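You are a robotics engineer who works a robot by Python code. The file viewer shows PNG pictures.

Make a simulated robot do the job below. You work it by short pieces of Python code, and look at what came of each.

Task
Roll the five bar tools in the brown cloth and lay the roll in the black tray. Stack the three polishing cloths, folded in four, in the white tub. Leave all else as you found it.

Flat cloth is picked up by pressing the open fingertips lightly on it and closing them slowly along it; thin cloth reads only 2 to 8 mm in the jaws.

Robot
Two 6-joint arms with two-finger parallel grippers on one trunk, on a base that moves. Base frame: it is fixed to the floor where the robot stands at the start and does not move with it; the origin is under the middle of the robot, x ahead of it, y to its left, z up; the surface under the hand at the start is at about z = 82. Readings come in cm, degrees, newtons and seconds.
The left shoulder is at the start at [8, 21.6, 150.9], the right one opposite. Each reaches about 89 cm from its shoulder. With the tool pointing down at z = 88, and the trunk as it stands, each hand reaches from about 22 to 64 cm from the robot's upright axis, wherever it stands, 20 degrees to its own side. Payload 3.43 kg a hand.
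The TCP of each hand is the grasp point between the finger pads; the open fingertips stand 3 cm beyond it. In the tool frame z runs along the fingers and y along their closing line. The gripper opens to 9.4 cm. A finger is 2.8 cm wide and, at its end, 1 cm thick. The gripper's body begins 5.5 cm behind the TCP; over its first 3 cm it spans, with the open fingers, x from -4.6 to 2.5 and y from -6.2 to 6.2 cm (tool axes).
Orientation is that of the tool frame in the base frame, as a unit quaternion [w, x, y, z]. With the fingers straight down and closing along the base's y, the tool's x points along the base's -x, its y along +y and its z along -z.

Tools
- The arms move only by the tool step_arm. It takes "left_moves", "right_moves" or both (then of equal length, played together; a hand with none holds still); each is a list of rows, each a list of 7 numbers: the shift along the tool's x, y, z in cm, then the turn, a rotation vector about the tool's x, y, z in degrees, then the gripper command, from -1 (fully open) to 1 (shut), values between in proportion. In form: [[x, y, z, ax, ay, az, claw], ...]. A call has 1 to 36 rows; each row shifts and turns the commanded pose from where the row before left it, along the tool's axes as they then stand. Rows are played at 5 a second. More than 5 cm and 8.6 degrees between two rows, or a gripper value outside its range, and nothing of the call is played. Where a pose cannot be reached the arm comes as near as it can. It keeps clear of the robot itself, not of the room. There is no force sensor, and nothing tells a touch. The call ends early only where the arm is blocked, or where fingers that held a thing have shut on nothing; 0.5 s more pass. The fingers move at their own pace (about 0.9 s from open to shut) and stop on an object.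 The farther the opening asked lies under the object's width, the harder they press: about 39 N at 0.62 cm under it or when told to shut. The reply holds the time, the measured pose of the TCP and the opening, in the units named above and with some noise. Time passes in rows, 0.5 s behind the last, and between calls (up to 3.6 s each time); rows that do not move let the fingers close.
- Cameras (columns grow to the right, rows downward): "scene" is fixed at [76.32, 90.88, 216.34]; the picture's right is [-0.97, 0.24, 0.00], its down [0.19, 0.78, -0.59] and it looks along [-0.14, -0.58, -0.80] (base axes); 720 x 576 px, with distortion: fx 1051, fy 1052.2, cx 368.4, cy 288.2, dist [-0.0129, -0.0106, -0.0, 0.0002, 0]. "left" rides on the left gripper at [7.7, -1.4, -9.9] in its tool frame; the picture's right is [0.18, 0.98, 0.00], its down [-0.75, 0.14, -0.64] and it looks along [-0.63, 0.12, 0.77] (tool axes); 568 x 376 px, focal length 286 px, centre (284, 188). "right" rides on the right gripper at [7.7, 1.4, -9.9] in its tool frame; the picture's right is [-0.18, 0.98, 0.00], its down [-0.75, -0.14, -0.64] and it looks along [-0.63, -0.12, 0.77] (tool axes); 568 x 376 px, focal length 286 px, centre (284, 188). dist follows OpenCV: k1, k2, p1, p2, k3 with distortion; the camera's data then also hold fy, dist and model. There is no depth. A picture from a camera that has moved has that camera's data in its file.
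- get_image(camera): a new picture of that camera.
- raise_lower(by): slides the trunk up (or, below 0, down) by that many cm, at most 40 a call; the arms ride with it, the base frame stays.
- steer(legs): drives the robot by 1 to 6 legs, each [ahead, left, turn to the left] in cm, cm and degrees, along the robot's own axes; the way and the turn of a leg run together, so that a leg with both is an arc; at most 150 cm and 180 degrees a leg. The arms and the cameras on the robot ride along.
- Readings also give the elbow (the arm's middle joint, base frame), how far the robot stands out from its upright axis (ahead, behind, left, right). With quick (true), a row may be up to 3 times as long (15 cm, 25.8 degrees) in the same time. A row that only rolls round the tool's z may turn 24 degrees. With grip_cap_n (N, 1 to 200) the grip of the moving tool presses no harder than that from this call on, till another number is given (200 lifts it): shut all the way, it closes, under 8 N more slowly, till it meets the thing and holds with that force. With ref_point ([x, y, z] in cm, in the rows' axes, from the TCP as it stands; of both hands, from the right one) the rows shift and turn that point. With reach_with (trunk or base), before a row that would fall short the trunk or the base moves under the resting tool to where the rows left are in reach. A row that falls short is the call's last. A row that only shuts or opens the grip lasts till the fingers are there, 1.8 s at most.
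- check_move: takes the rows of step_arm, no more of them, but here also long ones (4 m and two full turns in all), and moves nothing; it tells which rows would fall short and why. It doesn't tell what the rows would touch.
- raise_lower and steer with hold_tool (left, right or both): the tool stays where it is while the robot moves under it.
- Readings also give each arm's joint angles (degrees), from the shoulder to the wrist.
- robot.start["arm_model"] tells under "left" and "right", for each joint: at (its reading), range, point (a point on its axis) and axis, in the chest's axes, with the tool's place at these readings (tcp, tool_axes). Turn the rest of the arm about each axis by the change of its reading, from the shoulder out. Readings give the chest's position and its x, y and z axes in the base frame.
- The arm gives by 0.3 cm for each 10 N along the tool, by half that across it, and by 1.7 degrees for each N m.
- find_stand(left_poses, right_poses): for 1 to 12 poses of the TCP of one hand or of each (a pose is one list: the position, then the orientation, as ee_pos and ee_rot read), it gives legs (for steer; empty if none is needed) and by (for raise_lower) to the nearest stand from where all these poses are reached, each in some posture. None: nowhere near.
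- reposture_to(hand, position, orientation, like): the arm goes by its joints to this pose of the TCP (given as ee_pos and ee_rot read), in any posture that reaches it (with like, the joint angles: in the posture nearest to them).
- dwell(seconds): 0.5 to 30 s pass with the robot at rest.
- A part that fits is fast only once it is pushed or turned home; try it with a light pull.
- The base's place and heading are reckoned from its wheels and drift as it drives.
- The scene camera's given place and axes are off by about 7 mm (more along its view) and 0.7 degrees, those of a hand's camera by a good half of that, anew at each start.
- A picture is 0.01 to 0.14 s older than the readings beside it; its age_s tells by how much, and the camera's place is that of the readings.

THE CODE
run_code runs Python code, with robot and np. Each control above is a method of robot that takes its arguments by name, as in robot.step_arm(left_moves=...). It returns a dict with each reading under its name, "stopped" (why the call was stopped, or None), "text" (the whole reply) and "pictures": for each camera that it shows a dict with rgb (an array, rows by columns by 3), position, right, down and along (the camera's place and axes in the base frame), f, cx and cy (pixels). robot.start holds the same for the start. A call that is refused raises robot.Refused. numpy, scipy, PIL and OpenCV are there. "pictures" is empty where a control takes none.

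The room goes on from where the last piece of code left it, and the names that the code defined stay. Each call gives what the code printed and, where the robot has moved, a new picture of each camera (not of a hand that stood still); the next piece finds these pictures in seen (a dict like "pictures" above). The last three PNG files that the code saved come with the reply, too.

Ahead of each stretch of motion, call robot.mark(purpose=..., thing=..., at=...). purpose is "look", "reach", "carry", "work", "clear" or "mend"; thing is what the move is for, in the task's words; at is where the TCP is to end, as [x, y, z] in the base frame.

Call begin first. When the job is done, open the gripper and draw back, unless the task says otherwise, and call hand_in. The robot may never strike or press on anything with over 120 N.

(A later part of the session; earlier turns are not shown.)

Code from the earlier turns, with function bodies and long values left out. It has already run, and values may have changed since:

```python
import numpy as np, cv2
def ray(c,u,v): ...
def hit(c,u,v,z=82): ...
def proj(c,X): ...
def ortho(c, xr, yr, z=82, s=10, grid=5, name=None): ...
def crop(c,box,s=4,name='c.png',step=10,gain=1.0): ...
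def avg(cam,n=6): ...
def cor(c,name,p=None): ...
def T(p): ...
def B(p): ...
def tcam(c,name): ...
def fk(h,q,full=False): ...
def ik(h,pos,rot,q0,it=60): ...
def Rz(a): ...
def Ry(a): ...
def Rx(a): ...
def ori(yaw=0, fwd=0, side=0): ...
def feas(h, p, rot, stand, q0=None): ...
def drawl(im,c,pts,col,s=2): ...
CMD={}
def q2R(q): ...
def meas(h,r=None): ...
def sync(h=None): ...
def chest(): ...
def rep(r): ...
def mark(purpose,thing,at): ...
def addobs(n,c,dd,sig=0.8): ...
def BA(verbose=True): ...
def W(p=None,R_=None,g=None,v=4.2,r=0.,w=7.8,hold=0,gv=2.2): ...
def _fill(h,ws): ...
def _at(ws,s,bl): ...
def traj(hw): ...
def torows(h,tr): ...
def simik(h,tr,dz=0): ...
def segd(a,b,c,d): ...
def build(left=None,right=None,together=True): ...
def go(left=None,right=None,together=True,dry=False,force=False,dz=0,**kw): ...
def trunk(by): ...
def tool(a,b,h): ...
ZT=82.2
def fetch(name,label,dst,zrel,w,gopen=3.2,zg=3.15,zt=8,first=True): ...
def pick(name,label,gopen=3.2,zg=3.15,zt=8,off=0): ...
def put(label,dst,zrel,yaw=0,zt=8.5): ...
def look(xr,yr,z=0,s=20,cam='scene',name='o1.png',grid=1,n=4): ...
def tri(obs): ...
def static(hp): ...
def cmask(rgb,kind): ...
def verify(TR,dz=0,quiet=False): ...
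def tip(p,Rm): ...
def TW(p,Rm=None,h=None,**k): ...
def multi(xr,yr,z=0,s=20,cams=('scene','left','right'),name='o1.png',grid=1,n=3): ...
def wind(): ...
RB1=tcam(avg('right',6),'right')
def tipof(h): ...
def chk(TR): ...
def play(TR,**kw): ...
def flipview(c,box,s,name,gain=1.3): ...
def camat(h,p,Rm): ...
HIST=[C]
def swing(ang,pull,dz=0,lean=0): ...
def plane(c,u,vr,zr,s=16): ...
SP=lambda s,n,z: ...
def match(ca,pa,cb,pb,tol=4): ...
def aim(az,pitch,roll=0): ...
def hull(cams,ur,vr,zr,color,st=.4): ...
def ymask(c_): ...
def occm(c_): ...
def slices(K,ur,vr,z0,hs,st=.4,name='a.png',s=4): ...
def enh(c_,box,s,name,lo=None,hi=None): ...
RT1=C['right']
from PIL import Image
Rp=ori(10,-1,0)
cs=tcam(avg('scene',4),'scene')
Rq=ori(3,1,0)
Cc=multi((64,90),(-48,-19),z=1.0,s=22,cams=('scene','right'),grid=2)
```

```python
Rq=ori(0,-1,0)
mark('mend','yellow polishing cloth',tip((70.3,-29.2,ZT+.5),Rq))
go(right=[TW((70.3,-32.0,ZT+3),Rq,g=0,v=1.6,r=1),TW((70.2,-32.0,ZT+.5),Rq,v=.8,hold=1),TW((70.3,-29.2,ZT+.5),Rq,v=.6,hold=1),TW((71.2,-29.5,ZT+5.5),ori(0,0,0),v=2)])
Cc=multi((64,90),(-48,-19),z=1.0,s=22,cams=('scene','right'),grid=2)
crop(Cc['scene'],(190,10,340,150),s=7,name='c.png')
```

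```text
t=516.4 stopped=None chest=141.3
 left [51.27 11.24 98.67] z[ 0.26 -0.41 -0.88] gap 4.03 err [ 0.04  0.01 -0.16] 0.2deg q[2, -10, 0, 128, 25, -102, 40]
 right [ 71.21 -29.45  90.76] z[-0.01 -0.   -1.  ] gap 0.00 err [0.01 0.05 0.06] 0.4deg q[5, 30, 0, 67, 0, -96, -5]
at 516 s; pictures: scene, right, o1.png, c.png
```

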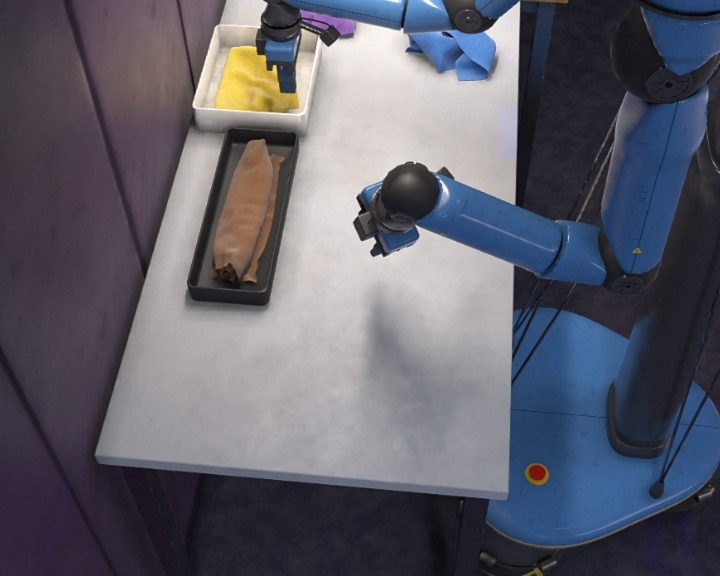

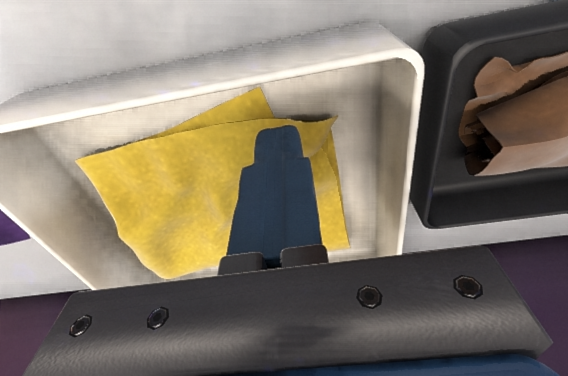

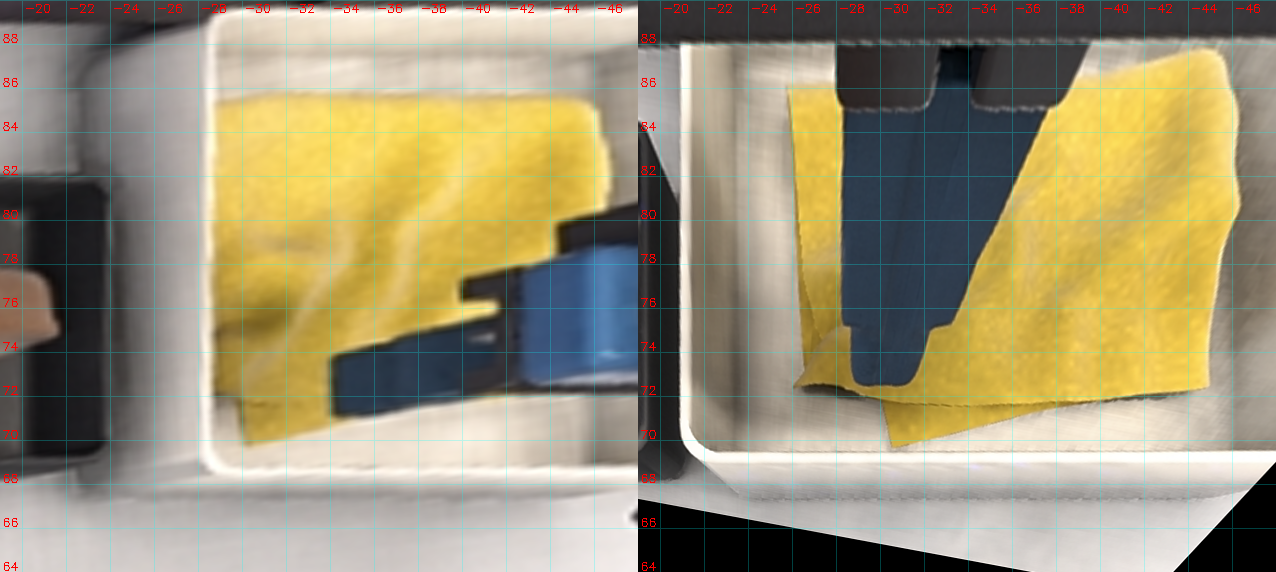

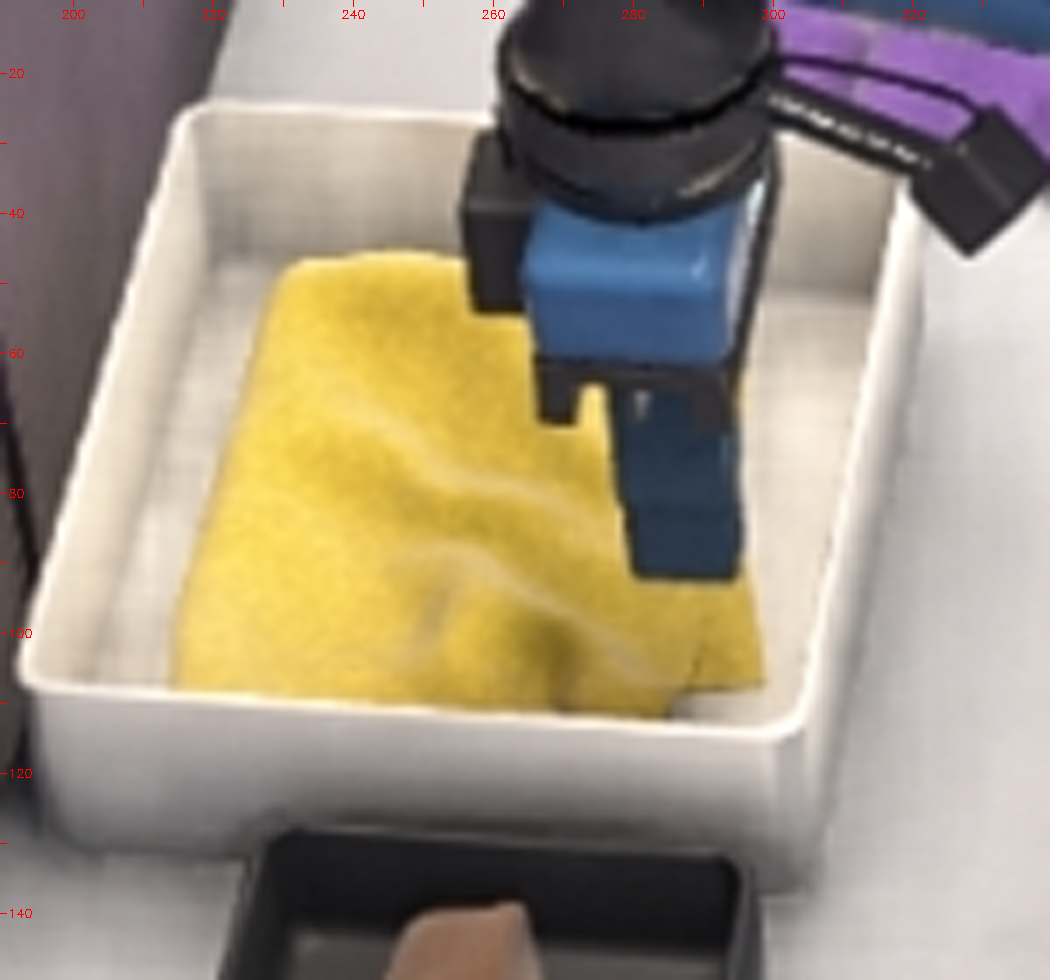

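```python
Rq=ori(0,-1,0)
mark('mend','yellow polishing cloth',tip((70.0,-29.2,ZT+.14),Rq))
r=go(right=[TW((70.0,-31.9,ZT+2.5),Rq,g=0,v=1.6,r=1),TW((69.95,-31.9,ZT+.14),Rq,v=.8,hold=1),TW((70.05,-29.2,ZT+.14),Rq,v=.6)])
Cc=multi((64,90),(-48,-19),z=1.0,s=22,cams=('scene','right'),grid=2)
crop(Cc['scene'],(190,10,340,150),s=7,name='c.png')
```

```text
t=519.7 stopped=None chest=141.3
 left [51.22 11.23 98.69] z[ 0.26 -0.41 -0.88] gap 4.03 err [-0.01  0.01 -0.14] 0.2deg q[2, -10, 0, 128, 25, -102, 40]
 right [ 70.2  -29.24  85.59] z[-0.01  0.   -1.  ] gap 0.00 err [ 0.1  -0.04  0.25] 0.5deg q[5, 29, 0, 59, 0, -88, -5]
at 520 s; pictures: scene, right, o1.png, c.png
```

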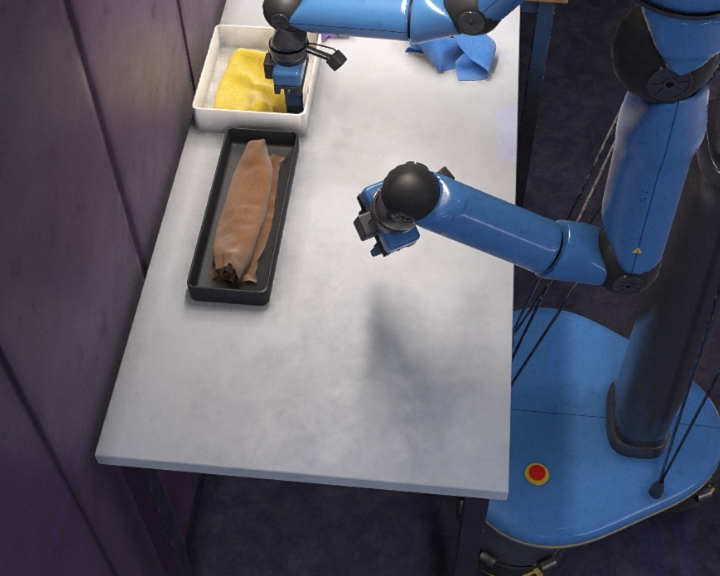

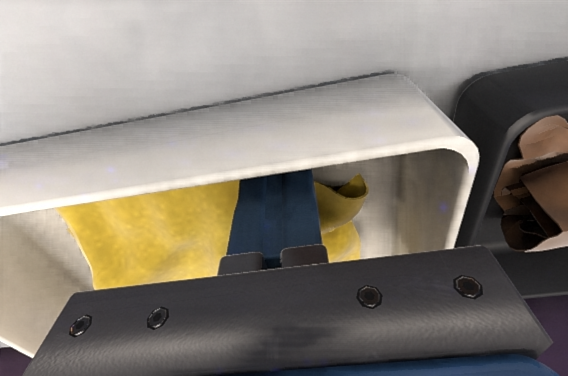

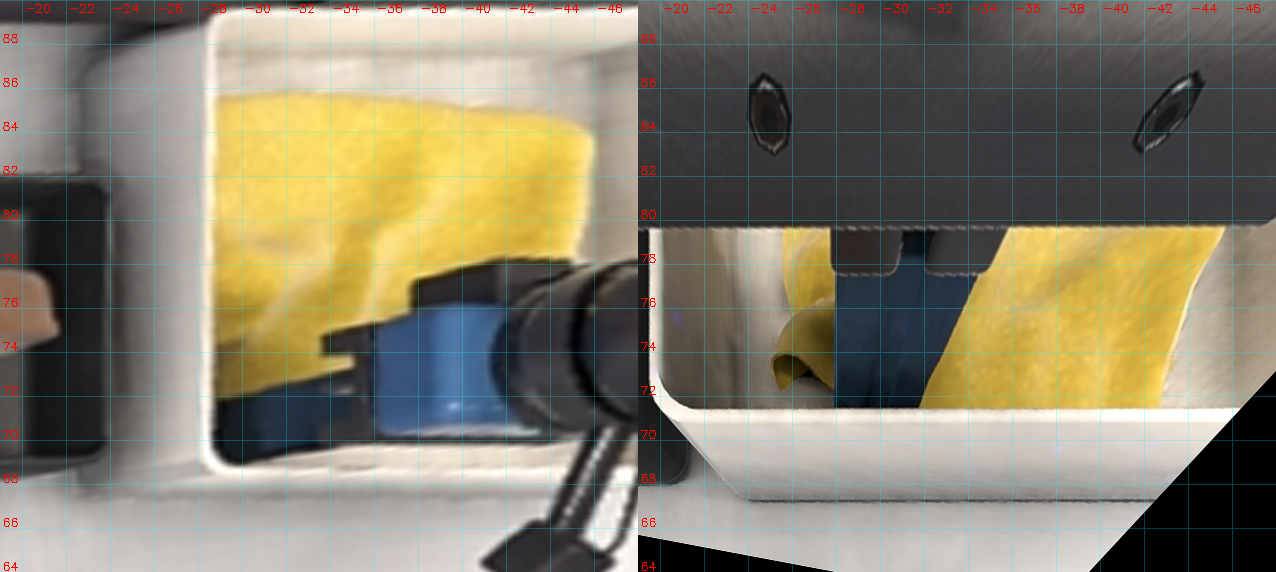

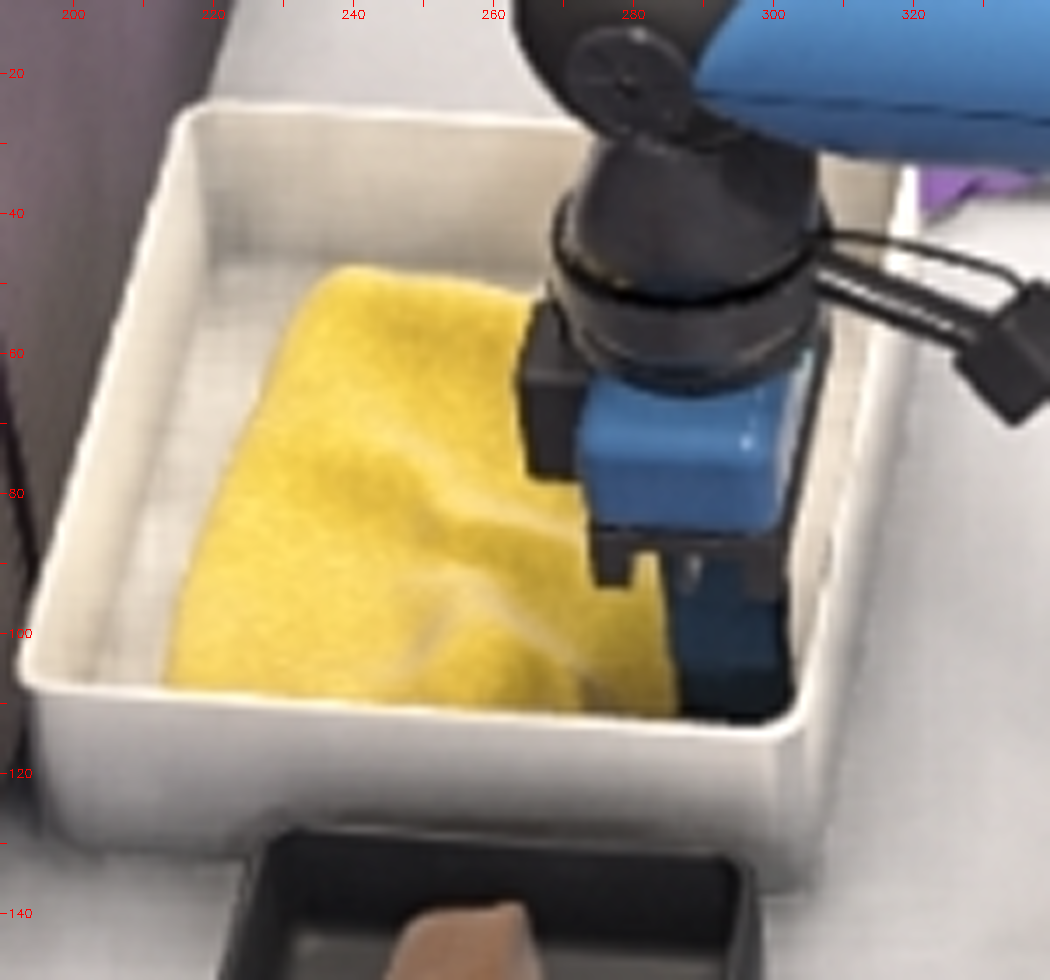

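```python
mark('clear','yellow polishing cloth',tip((73,-35,ZT+13),ori(0,5,0)))
r=go(right=[TW((70.3,-29.4,ZT+5.5),ori(0,0,0),v=2,r=2.5),TW((73,-35,ZT+13),ori(0,5,0),g=3.9,v=3)])
Cc=multi((64,90),(-48,-19),z=1.2,s=22,cams=('scene','right'),grid=2)
crop(Cc['scene'],(190,10,340,150),s=7,name='c.png')
crop(Cc['right'],(120,0,460,260),s=3,name='d.png')
```

```text
t=521.4 stopped=None chest=141.3
 left [51.26 11.23 98.68] z[ 0.26 -0.41 -0.88] gap 4.03 err [ 0.04  0.   -0.15] 0.2deg q[2, -10, 0, 128, 25, -102, 40]
 right [ 72.75 -34.96  98.2 ] z[ 0.09  0.   -1.  ] gap 3.87 err [0.01 0.04 0.01] 0.2deg q[11, 32, 0, 76, 1, -103, -11]
at 521 s; pictures: scene, right, o1.png, c.png, d.png
```

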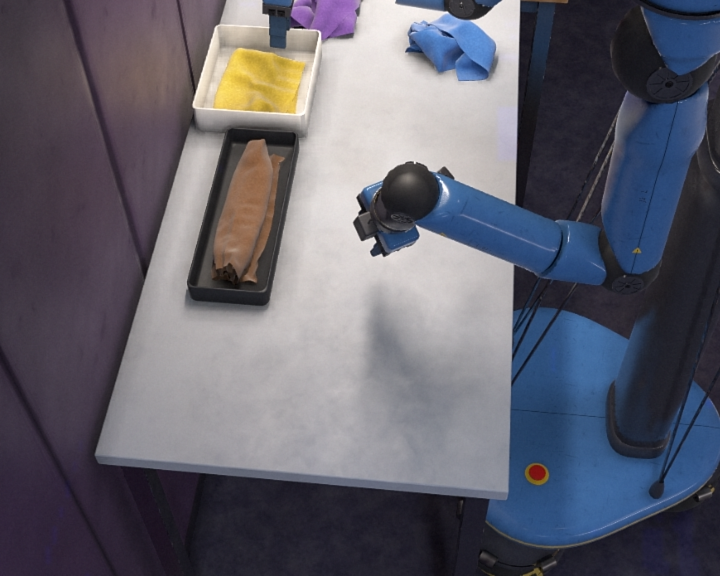

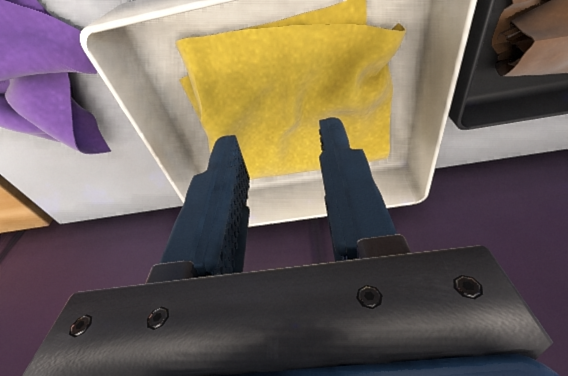

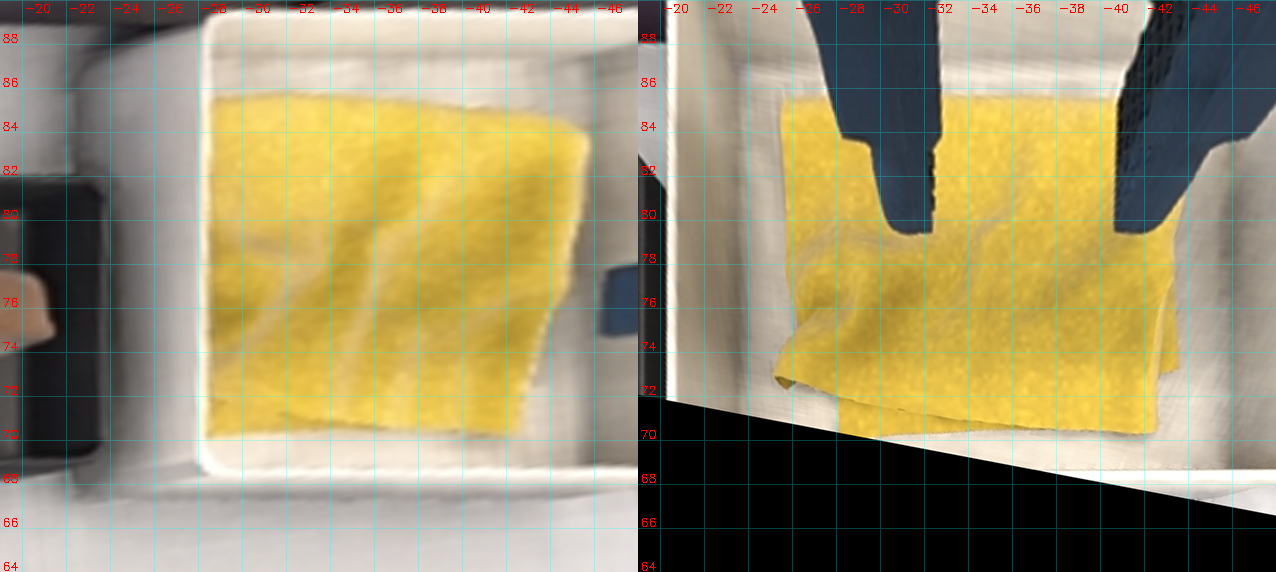

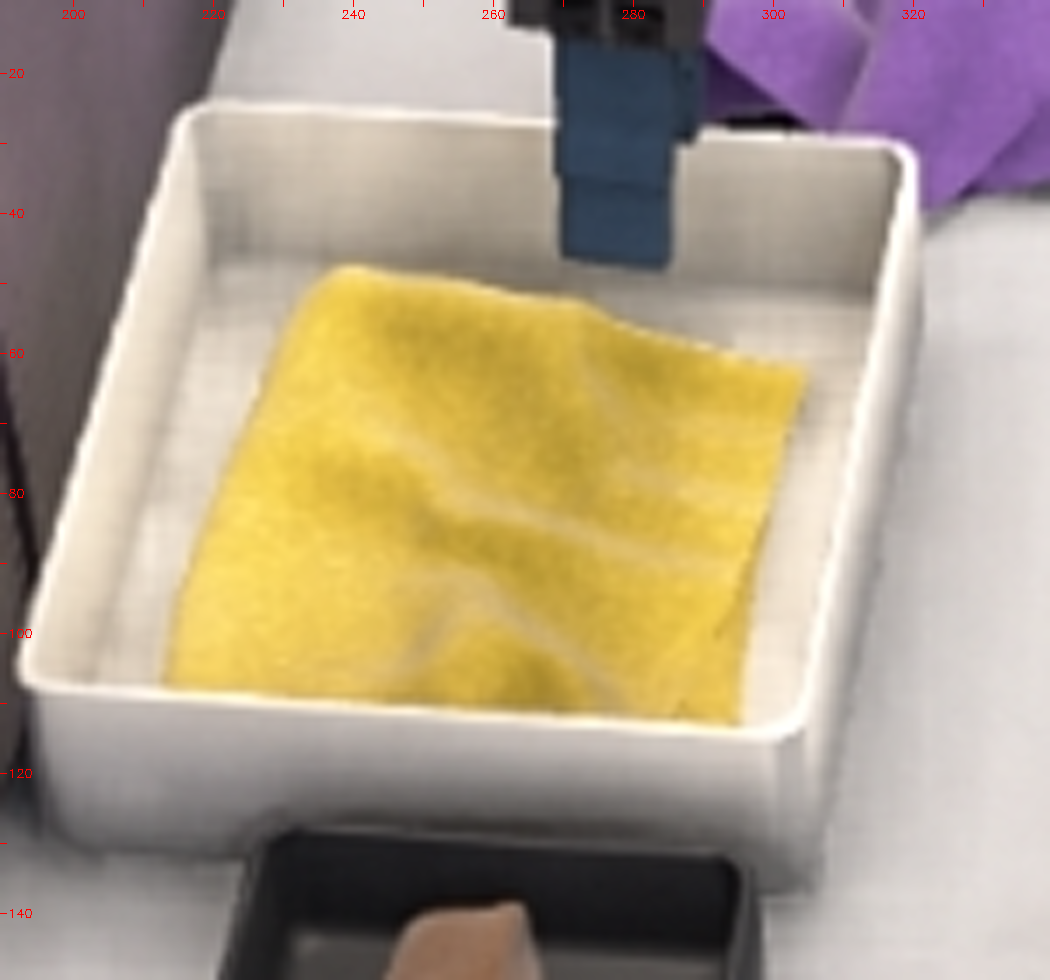

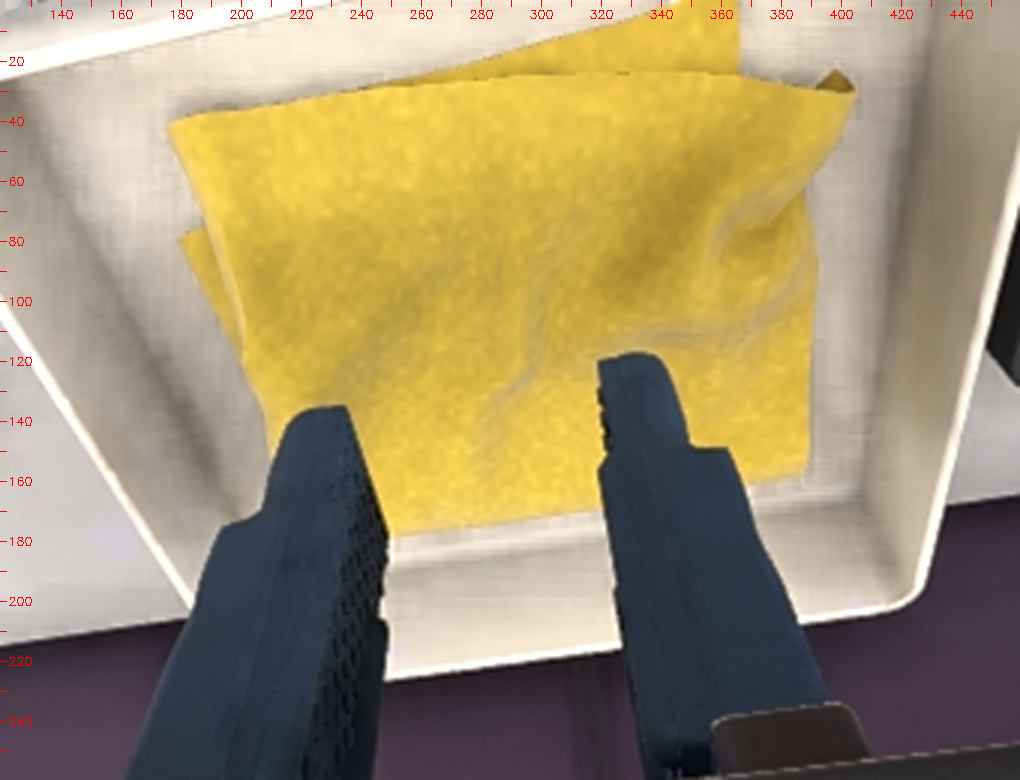

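```python
for nm,c in(('a.png',RT1),('b.png',RB1)):
    print(np.round(c['position'],1))
    Image.fromarray(np.clip(c['rgb'],0,255).astype(np.uint8)).resize((1136,752),Image.LANCZOS).save(nm)
ims=[ortho(c,(55,85),(-75,-45),z=ZT+1,s=20,grid=5) for c in(RT1,Cc['right'],Cc['scene'])]
Image.fromarray(np.concatenate(ims,1)).save('o1.png')
```

```text
[ 57.7 -12.2 134.6]
[ 34.5 -31.8 105.7]
at 521 s; pictures: a.png, b.png, o1.png
```

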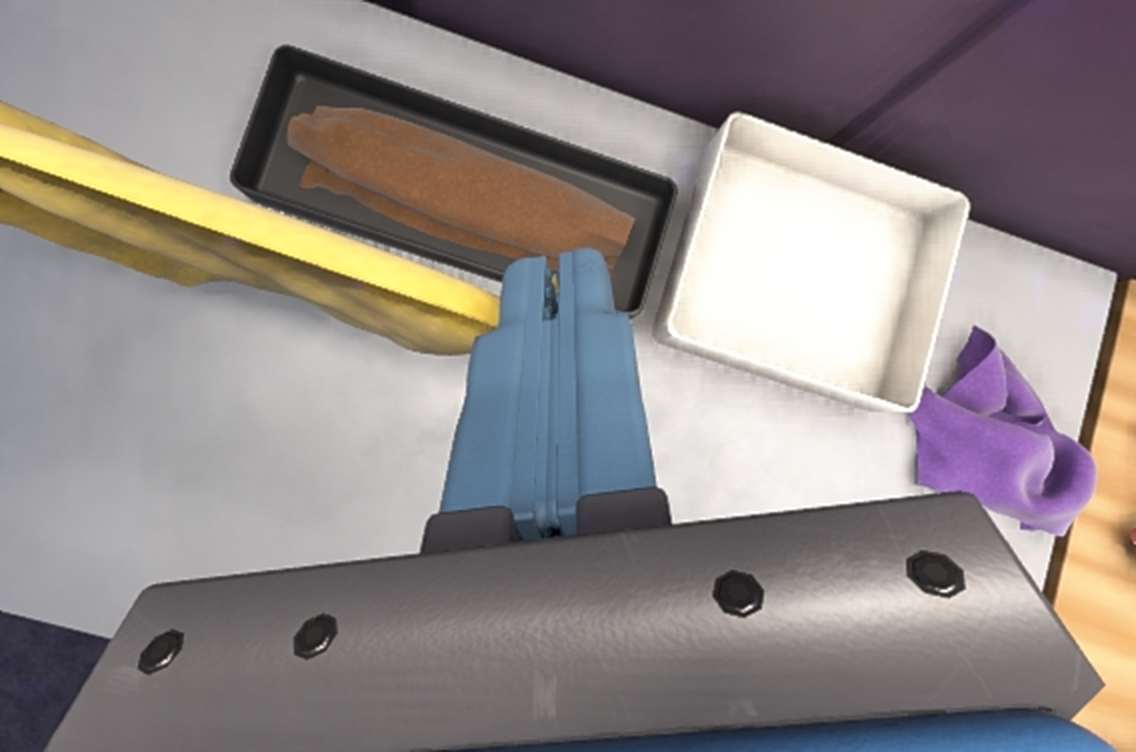

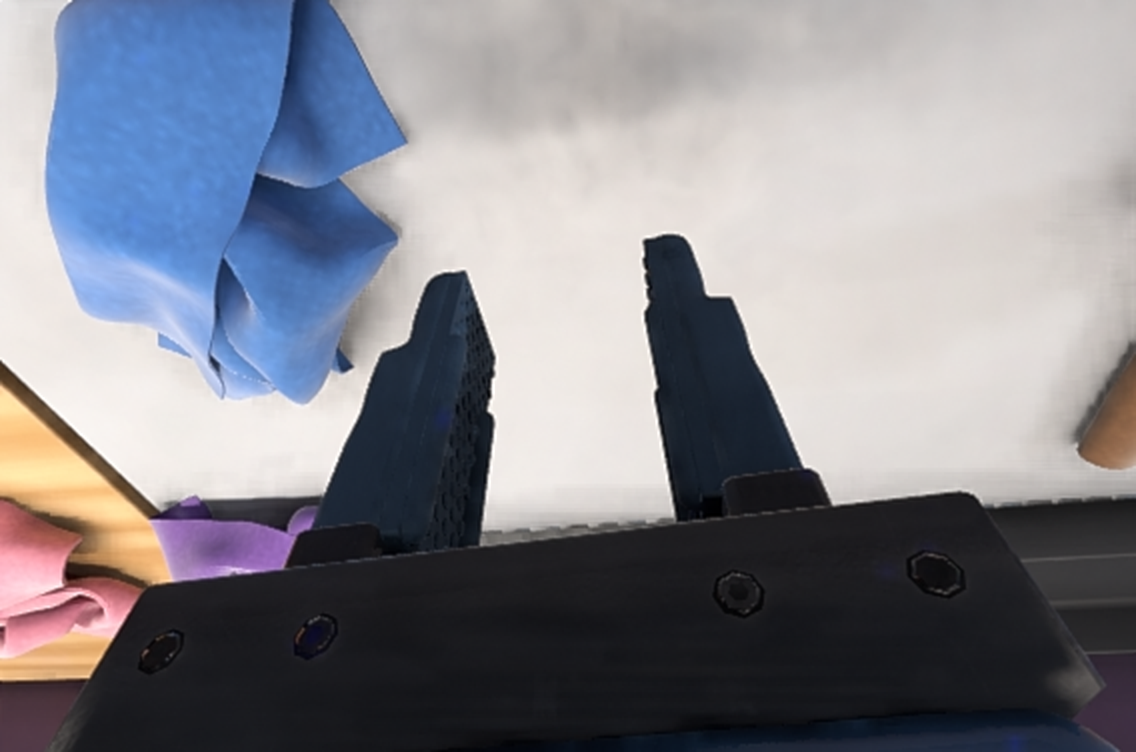

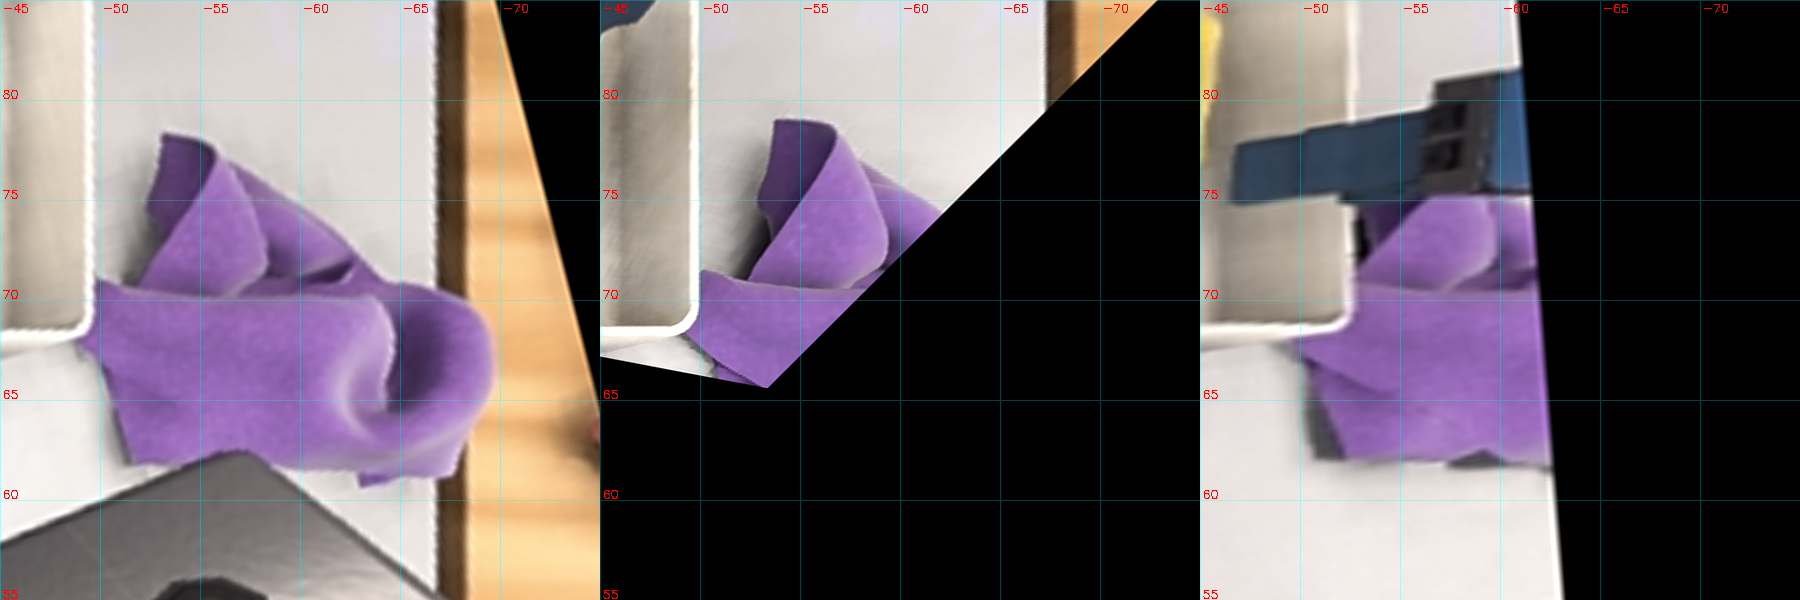

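```python
ims=[]
for i,hh in enumerate(HIST):
    if 'scene' in hh:
        im=np.clip(hh['scene']['rgb'],0,255).astype(np.uint8)[0:360,150:600].copy()
        m=((im[...,0]>170)&(im[...,1]>150)&(im[...,2]<110)).sum()
        cv2.putText(im,str(i),(5,25),0,.9,(255,0,0),2); ims.append((i,im))
sel=[im for i,im in ims if i>=len(HIST)-36][:30]
while len(sel)%6: sel.append(np.zeros_like(sel[0]))
Image.fromarray(np.concatenate([np.concatenate([cv2.resize(x,(300,240)) for x in sel[k:k+6]],1) for k in range(0,len(sel),6)],0)).save('o1.png')
```

```text
at 521 s; pictures: o1.png
```

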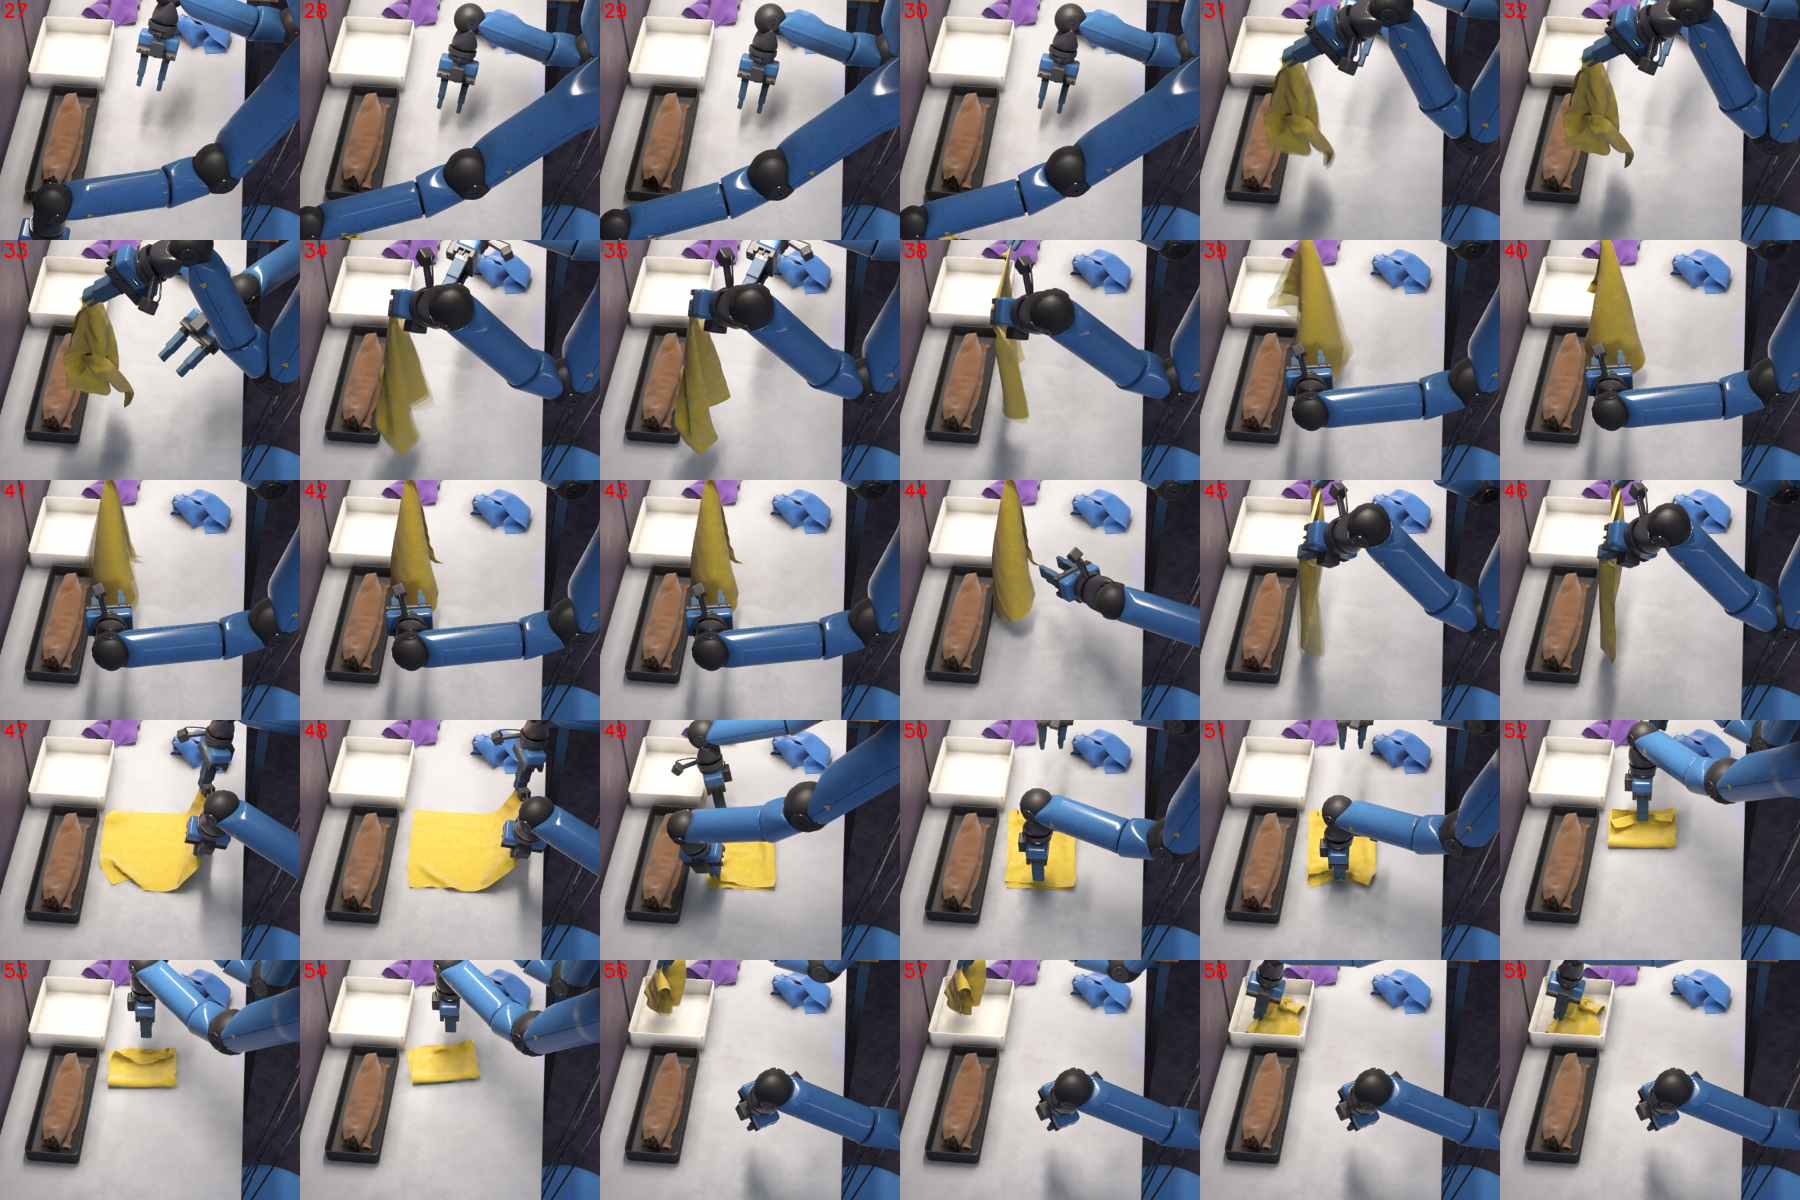

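```python
CT={'left':(np.array([7.7,-1.4,-9.9]),np.array([[0.18,0.98,0],[-0.75,0.14,-0.64],[-0.63,0.12,0.77]]).T),'right':(np.array([7.7,1.4,-9.9]),np.array([[-0.18,0.98,0],[-0.75,-0.14,-0.64],[-0.63,-0.12,0.77]]).T)}
def toolof(c,h):
    M=np.array([c['right'],c['down'],c['along']]).T; Rm=M@np.linalg.inv(CT[h][1]); p=np.array(c['position'])-Rm@CT[h][0]
    return p,Rm
for i in (35,40,42,44,45,47,48,49,50,51,52,53,54):
    for h in('left','right'):
        if h in HIST[i]:
            p,Rm=toolof(HIST[i][h],h); print(i,h,'tip',(p+3*Rm[:,2]-[0,0,ZT]).round(1),'x',Rm[:,0].round(2),'y',Rm[:,1].round(2),'z',Rm[:,2].round(2))
print(toolof(Cc['right'],'right')[0],CMD['right'][0])
```

```text
35 left tip [62.1 11.7 42.5] x [-0.07 -0.74  0.67] y [-0.84 -0.32 -0.44] z [ 0.54 -0.6  -0.6 ]
35 right tip [54.3 -8.7 27.1] x [-0.94  0.32 -0.14] y [-0.    0.37  0.93] z [ 0.34  0.87 -0.35]
40 left tip [61.4  5.4 22.1] x [ 0.06 -0.34  0.94] y [-0.99 -0.18  0.  ] z [ 0.17 -0.92 -0.34]
40 right tip [62.  -8.9 42.9] x [ 0.   -0.75 -0.67] y [-0.8   0.4  -0.44] z [ 0.59  0.54 -0.6 ]
42 left tip [61.4  5.4 22.1] x [ 0.06 -0.34  0.94] y [-0.99 -0.18  0.  ] z [ 0.17 -0.92 -0.34]
42 right tip [62.3 -9.4 42.7] x [-0.    0.75  0.67] y [ 0.8  -0.41  0.45] z [ 0.61  0.53 -0.59]
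44 left tip [53.2 -6.2 20.9] x [ 0.21 -0.24  0.95] y [-0.74 -0.67 -0.  ] z [ 0.64 -0.7  -0.31]
44 right tip [62.2 -9.4 42.7] x [-0.    0.75  0.67] y [ 0.8  -0.41  0.45] z [ 0.61  0.53 -0.59]
45 left tip [61.1  8.9 38.5] x [-0.03 -0.88  0.48] y [-0.81 -0.27 -0.53] z [ 0.59 -0.4  -0.7 ]
45 right tip [ 61.  -12.8  37.7] x [0.62 0.46 0.64] y [ 0.41 -0.89  0.22] z [ 0.67  0.13 -0.73]
47 left tip [41.2 -1.5 12.1] x [-0.03 -0.95  0.33] y [-0.99 -0.03 -0.18] z [ 0.18 -0.33 -0.92]
47 right tip [ 40.8 -23.1  11.5] x [0.93 0.33 0.2 ] y [ 0.34 -0.94 -0.03] z [ 0.18  0.09 -0.98]
48 left tip [37.2 -1.3 11.8] x [-0.04 -0.93  0.37] y [-0.99 -0.02 -0.15] z [ 0.15 -0.37 -0.92]
49 left tip [61.2 -1.3  2.1] x [-0.04 -0.96  0.28] y [-0.97  0.09  0.21] z [-0.23 -0.27 -0.93]
49 right tip [ 62.2 -23.    1.6] x [ 0.96  0.26 -0.15] y [ 0.24 -0.96 -0.14] z [-0.17  0.09 -0.98]
50 left tip [54.8  0.3  4.2] x [-1. -0. -0.] y [-0.01  1.   -0.05] z [-0.   -0.05 -1.  ]
50 right tip [ 56.1 -37.2  11.8] x [-0.26  0.97 -0.03] y [0.97 0.26 0.08] z [ 0.09 -0.   -0.99]
51 left tip [54.9 -1.7  0.2] x [-1.   -0.06 -0.01] y [-0.06  1.   -0.04] z [ 0.   -0.05 -1.  ]
52 left tip [ 56.  -19.4   2.7] x [-1.   -0.05 -0.01] y [-0.05  0.98  0.21] z [-0.01  0.2  -0.98]
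53 left tip [ 55.5 -26.1   6.4] x [-1.   -0.05  0.01] y [-0.05  1.   -0.1 ] z [-0.01 -0.1  -0.99]
54 left tip [ 54.5 -26.6   6.4] x [-1.   -0.05  0.  ] y [-0.05  1.   -0.1 ] z [-0.   -0.11 -0.99]
[ 72.97 -34.77  97.95] [ 72.74 -35.    98.19]
at 521 s; pictures: none, as the robot has not moved
```

```python
Rp=ori(55,0,0)
mark('reach','purple polishing cloth',tip((62,-51,ZT+9),Rp))
r=go(right=[TW((66,-45,ZT+13),ori(30,2,0),v=3.5,r=4),TW((62,-51,ZT+9),Rp,g=4.5,v=3)])
Cp=multi((52,80),(-72,-42),z=1.0,s=20,cams=('scene','right'),grid=2)
crop(Cp['right'],(60,0,460,280),s=3,name='d.png')
```

```text
t=523.5 stopped=None chest=141.3
 left [51.25 11.23 98.68] z[ 0.26 -0.41 -0.88] gap 4.03 err [ 0.02  0.01 -0.15] 0.2deg q[2, -10, 0, 128, 25, -102, 40]
 right [ 62.04 -50.96  94.17] z[ 0.  0. -1.] gap 4.37 err [ 0.04  0.04 -0.03] 0.3deg q[31, 26, 0, 78, 0, -104, -86]
at 523 s; pictures: scene, right, o1.png, d.png
```

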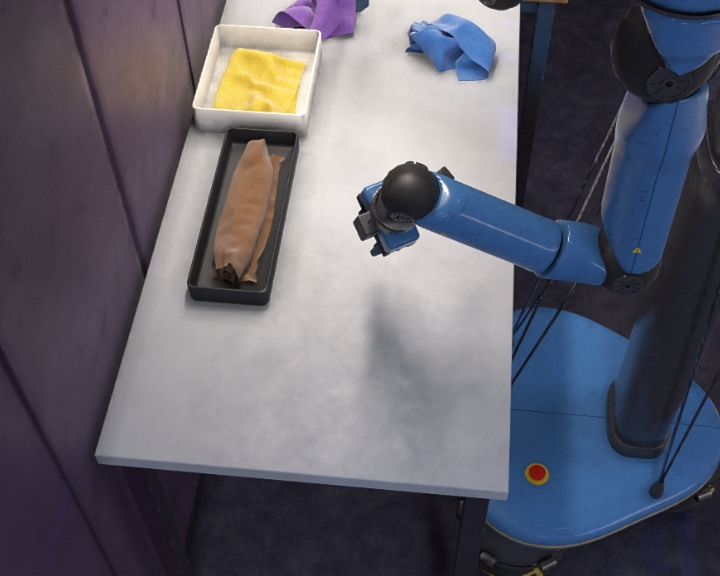

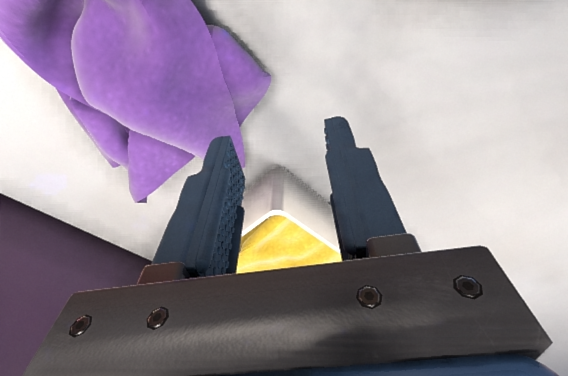

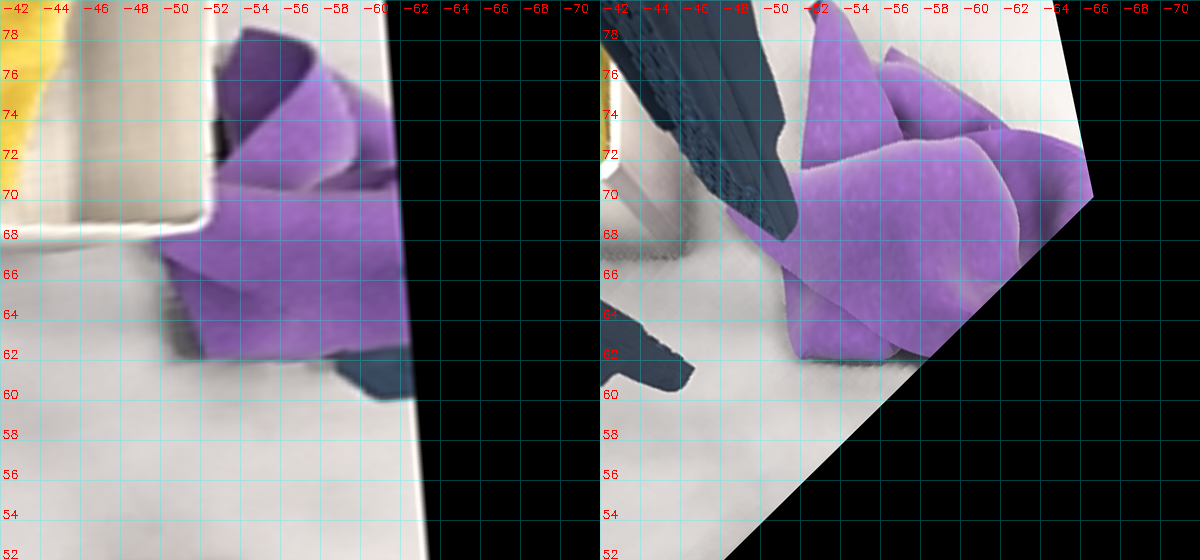

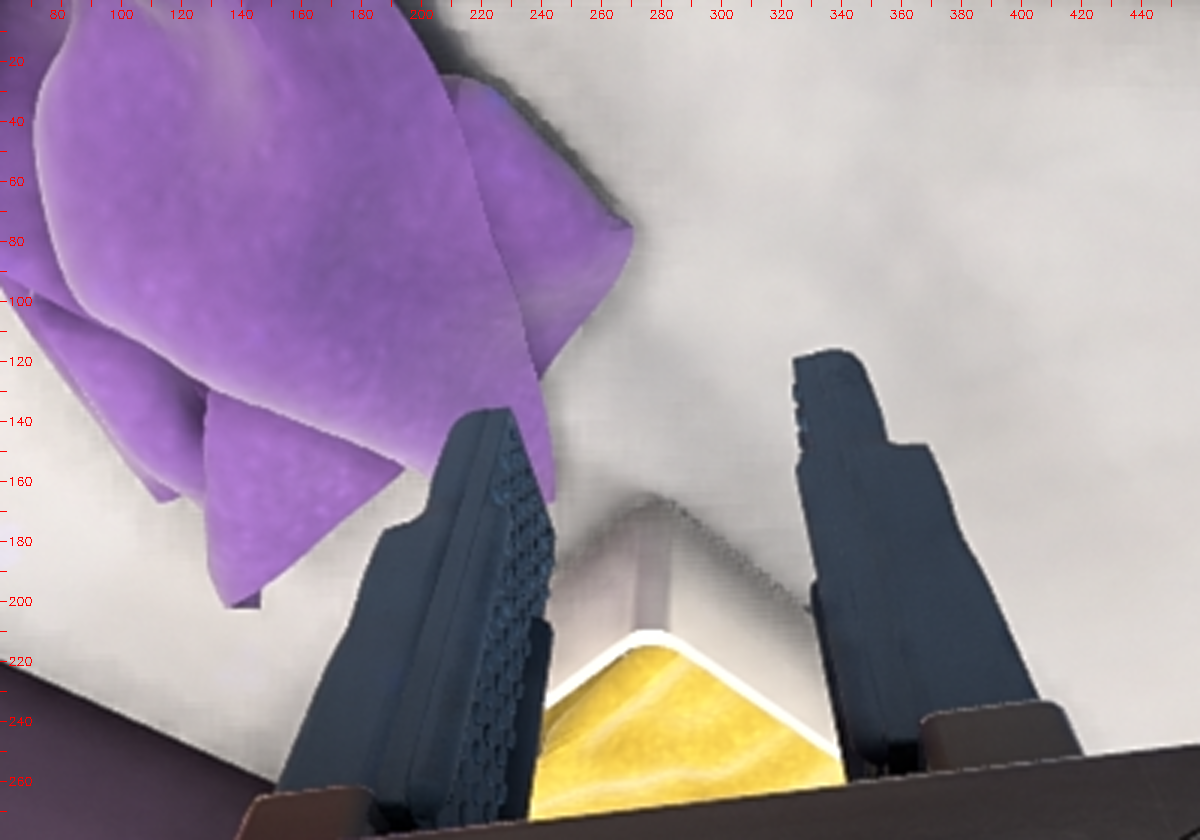

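```python
def pcrop(c,ctr,half,S=520,gain=1.0):
    px=proj(c,np.array([[ctr[0]+a,ctr[1]+b,ZT+2] for a in(-half,half) for b in(-half,half)]))
    x0,y0=px.min(0); x1,y1=px.max(0); cx,cy=(x0+x1)/2,(y0+y1)/2; w=max(x1-x0,y1-y0)/2
    M=np.array([[2*w/S,0,cx-w],[0,2*w/S,cy-w]])
    im=cv2.warpAffine(np.clip(c['rgb']*gain,0,255).astype(np.uint8),M,(S,S),flags=cv2.INTER_CUBIC|cv2.WARP_INVERSE_MAP)
    return im
vis=[]
for i,hh in enumerate(HIST):
    for k,c in hh.items():
        if k=='scene': continue
        rgb=c['rgb'].astype(int); m=(rgb[...,2]>150)&(rgb[...,0]>120)&(rgb[...,1]<rgb[...,0]-35)&(rgb[...,2]>rgb[...,0]+15)
        if m.sum()>1500: vis.append((int(m.sum()),i,k,np.round(c['position'],0).tolist()))
print(sorted(vis)[::-1][:20])
cr=tcam(avg('right',8),'right')
crop(cr,(0,0,290,220),s=4,name='d.png')
```

```text
[(13160, 62, 'right', [63.0, -39.0, 98.0]), (3482, 45, 'right', [58.0, -12.0, 135.0]), (3343, 46, 'right', [58.0, -12.0, 135.0]), (1833, 44, 'left', [48.0, 2.0, 114.0])]
at 523 s; pictures: d.png
```

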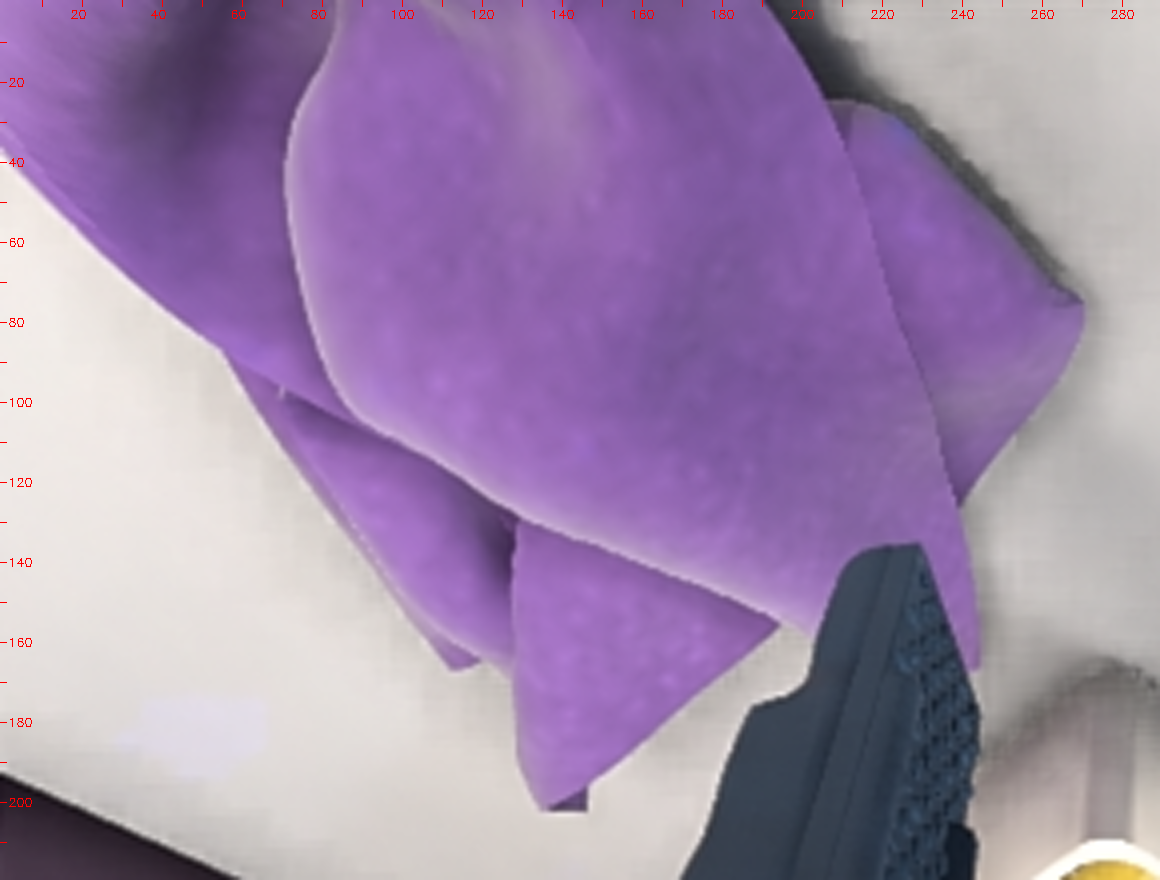

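```python
crop(HIST[62]['right'],(0,0,200,260),s=4,name='a.png')
crop(RT1,(440,150,568,280),s=8,name='b.png')
crop(Cp['scene'],(265,0,375,50),s=10,name='c.png')
```

```text
at 523 s; pictures: a.png, b.png, c.png
```

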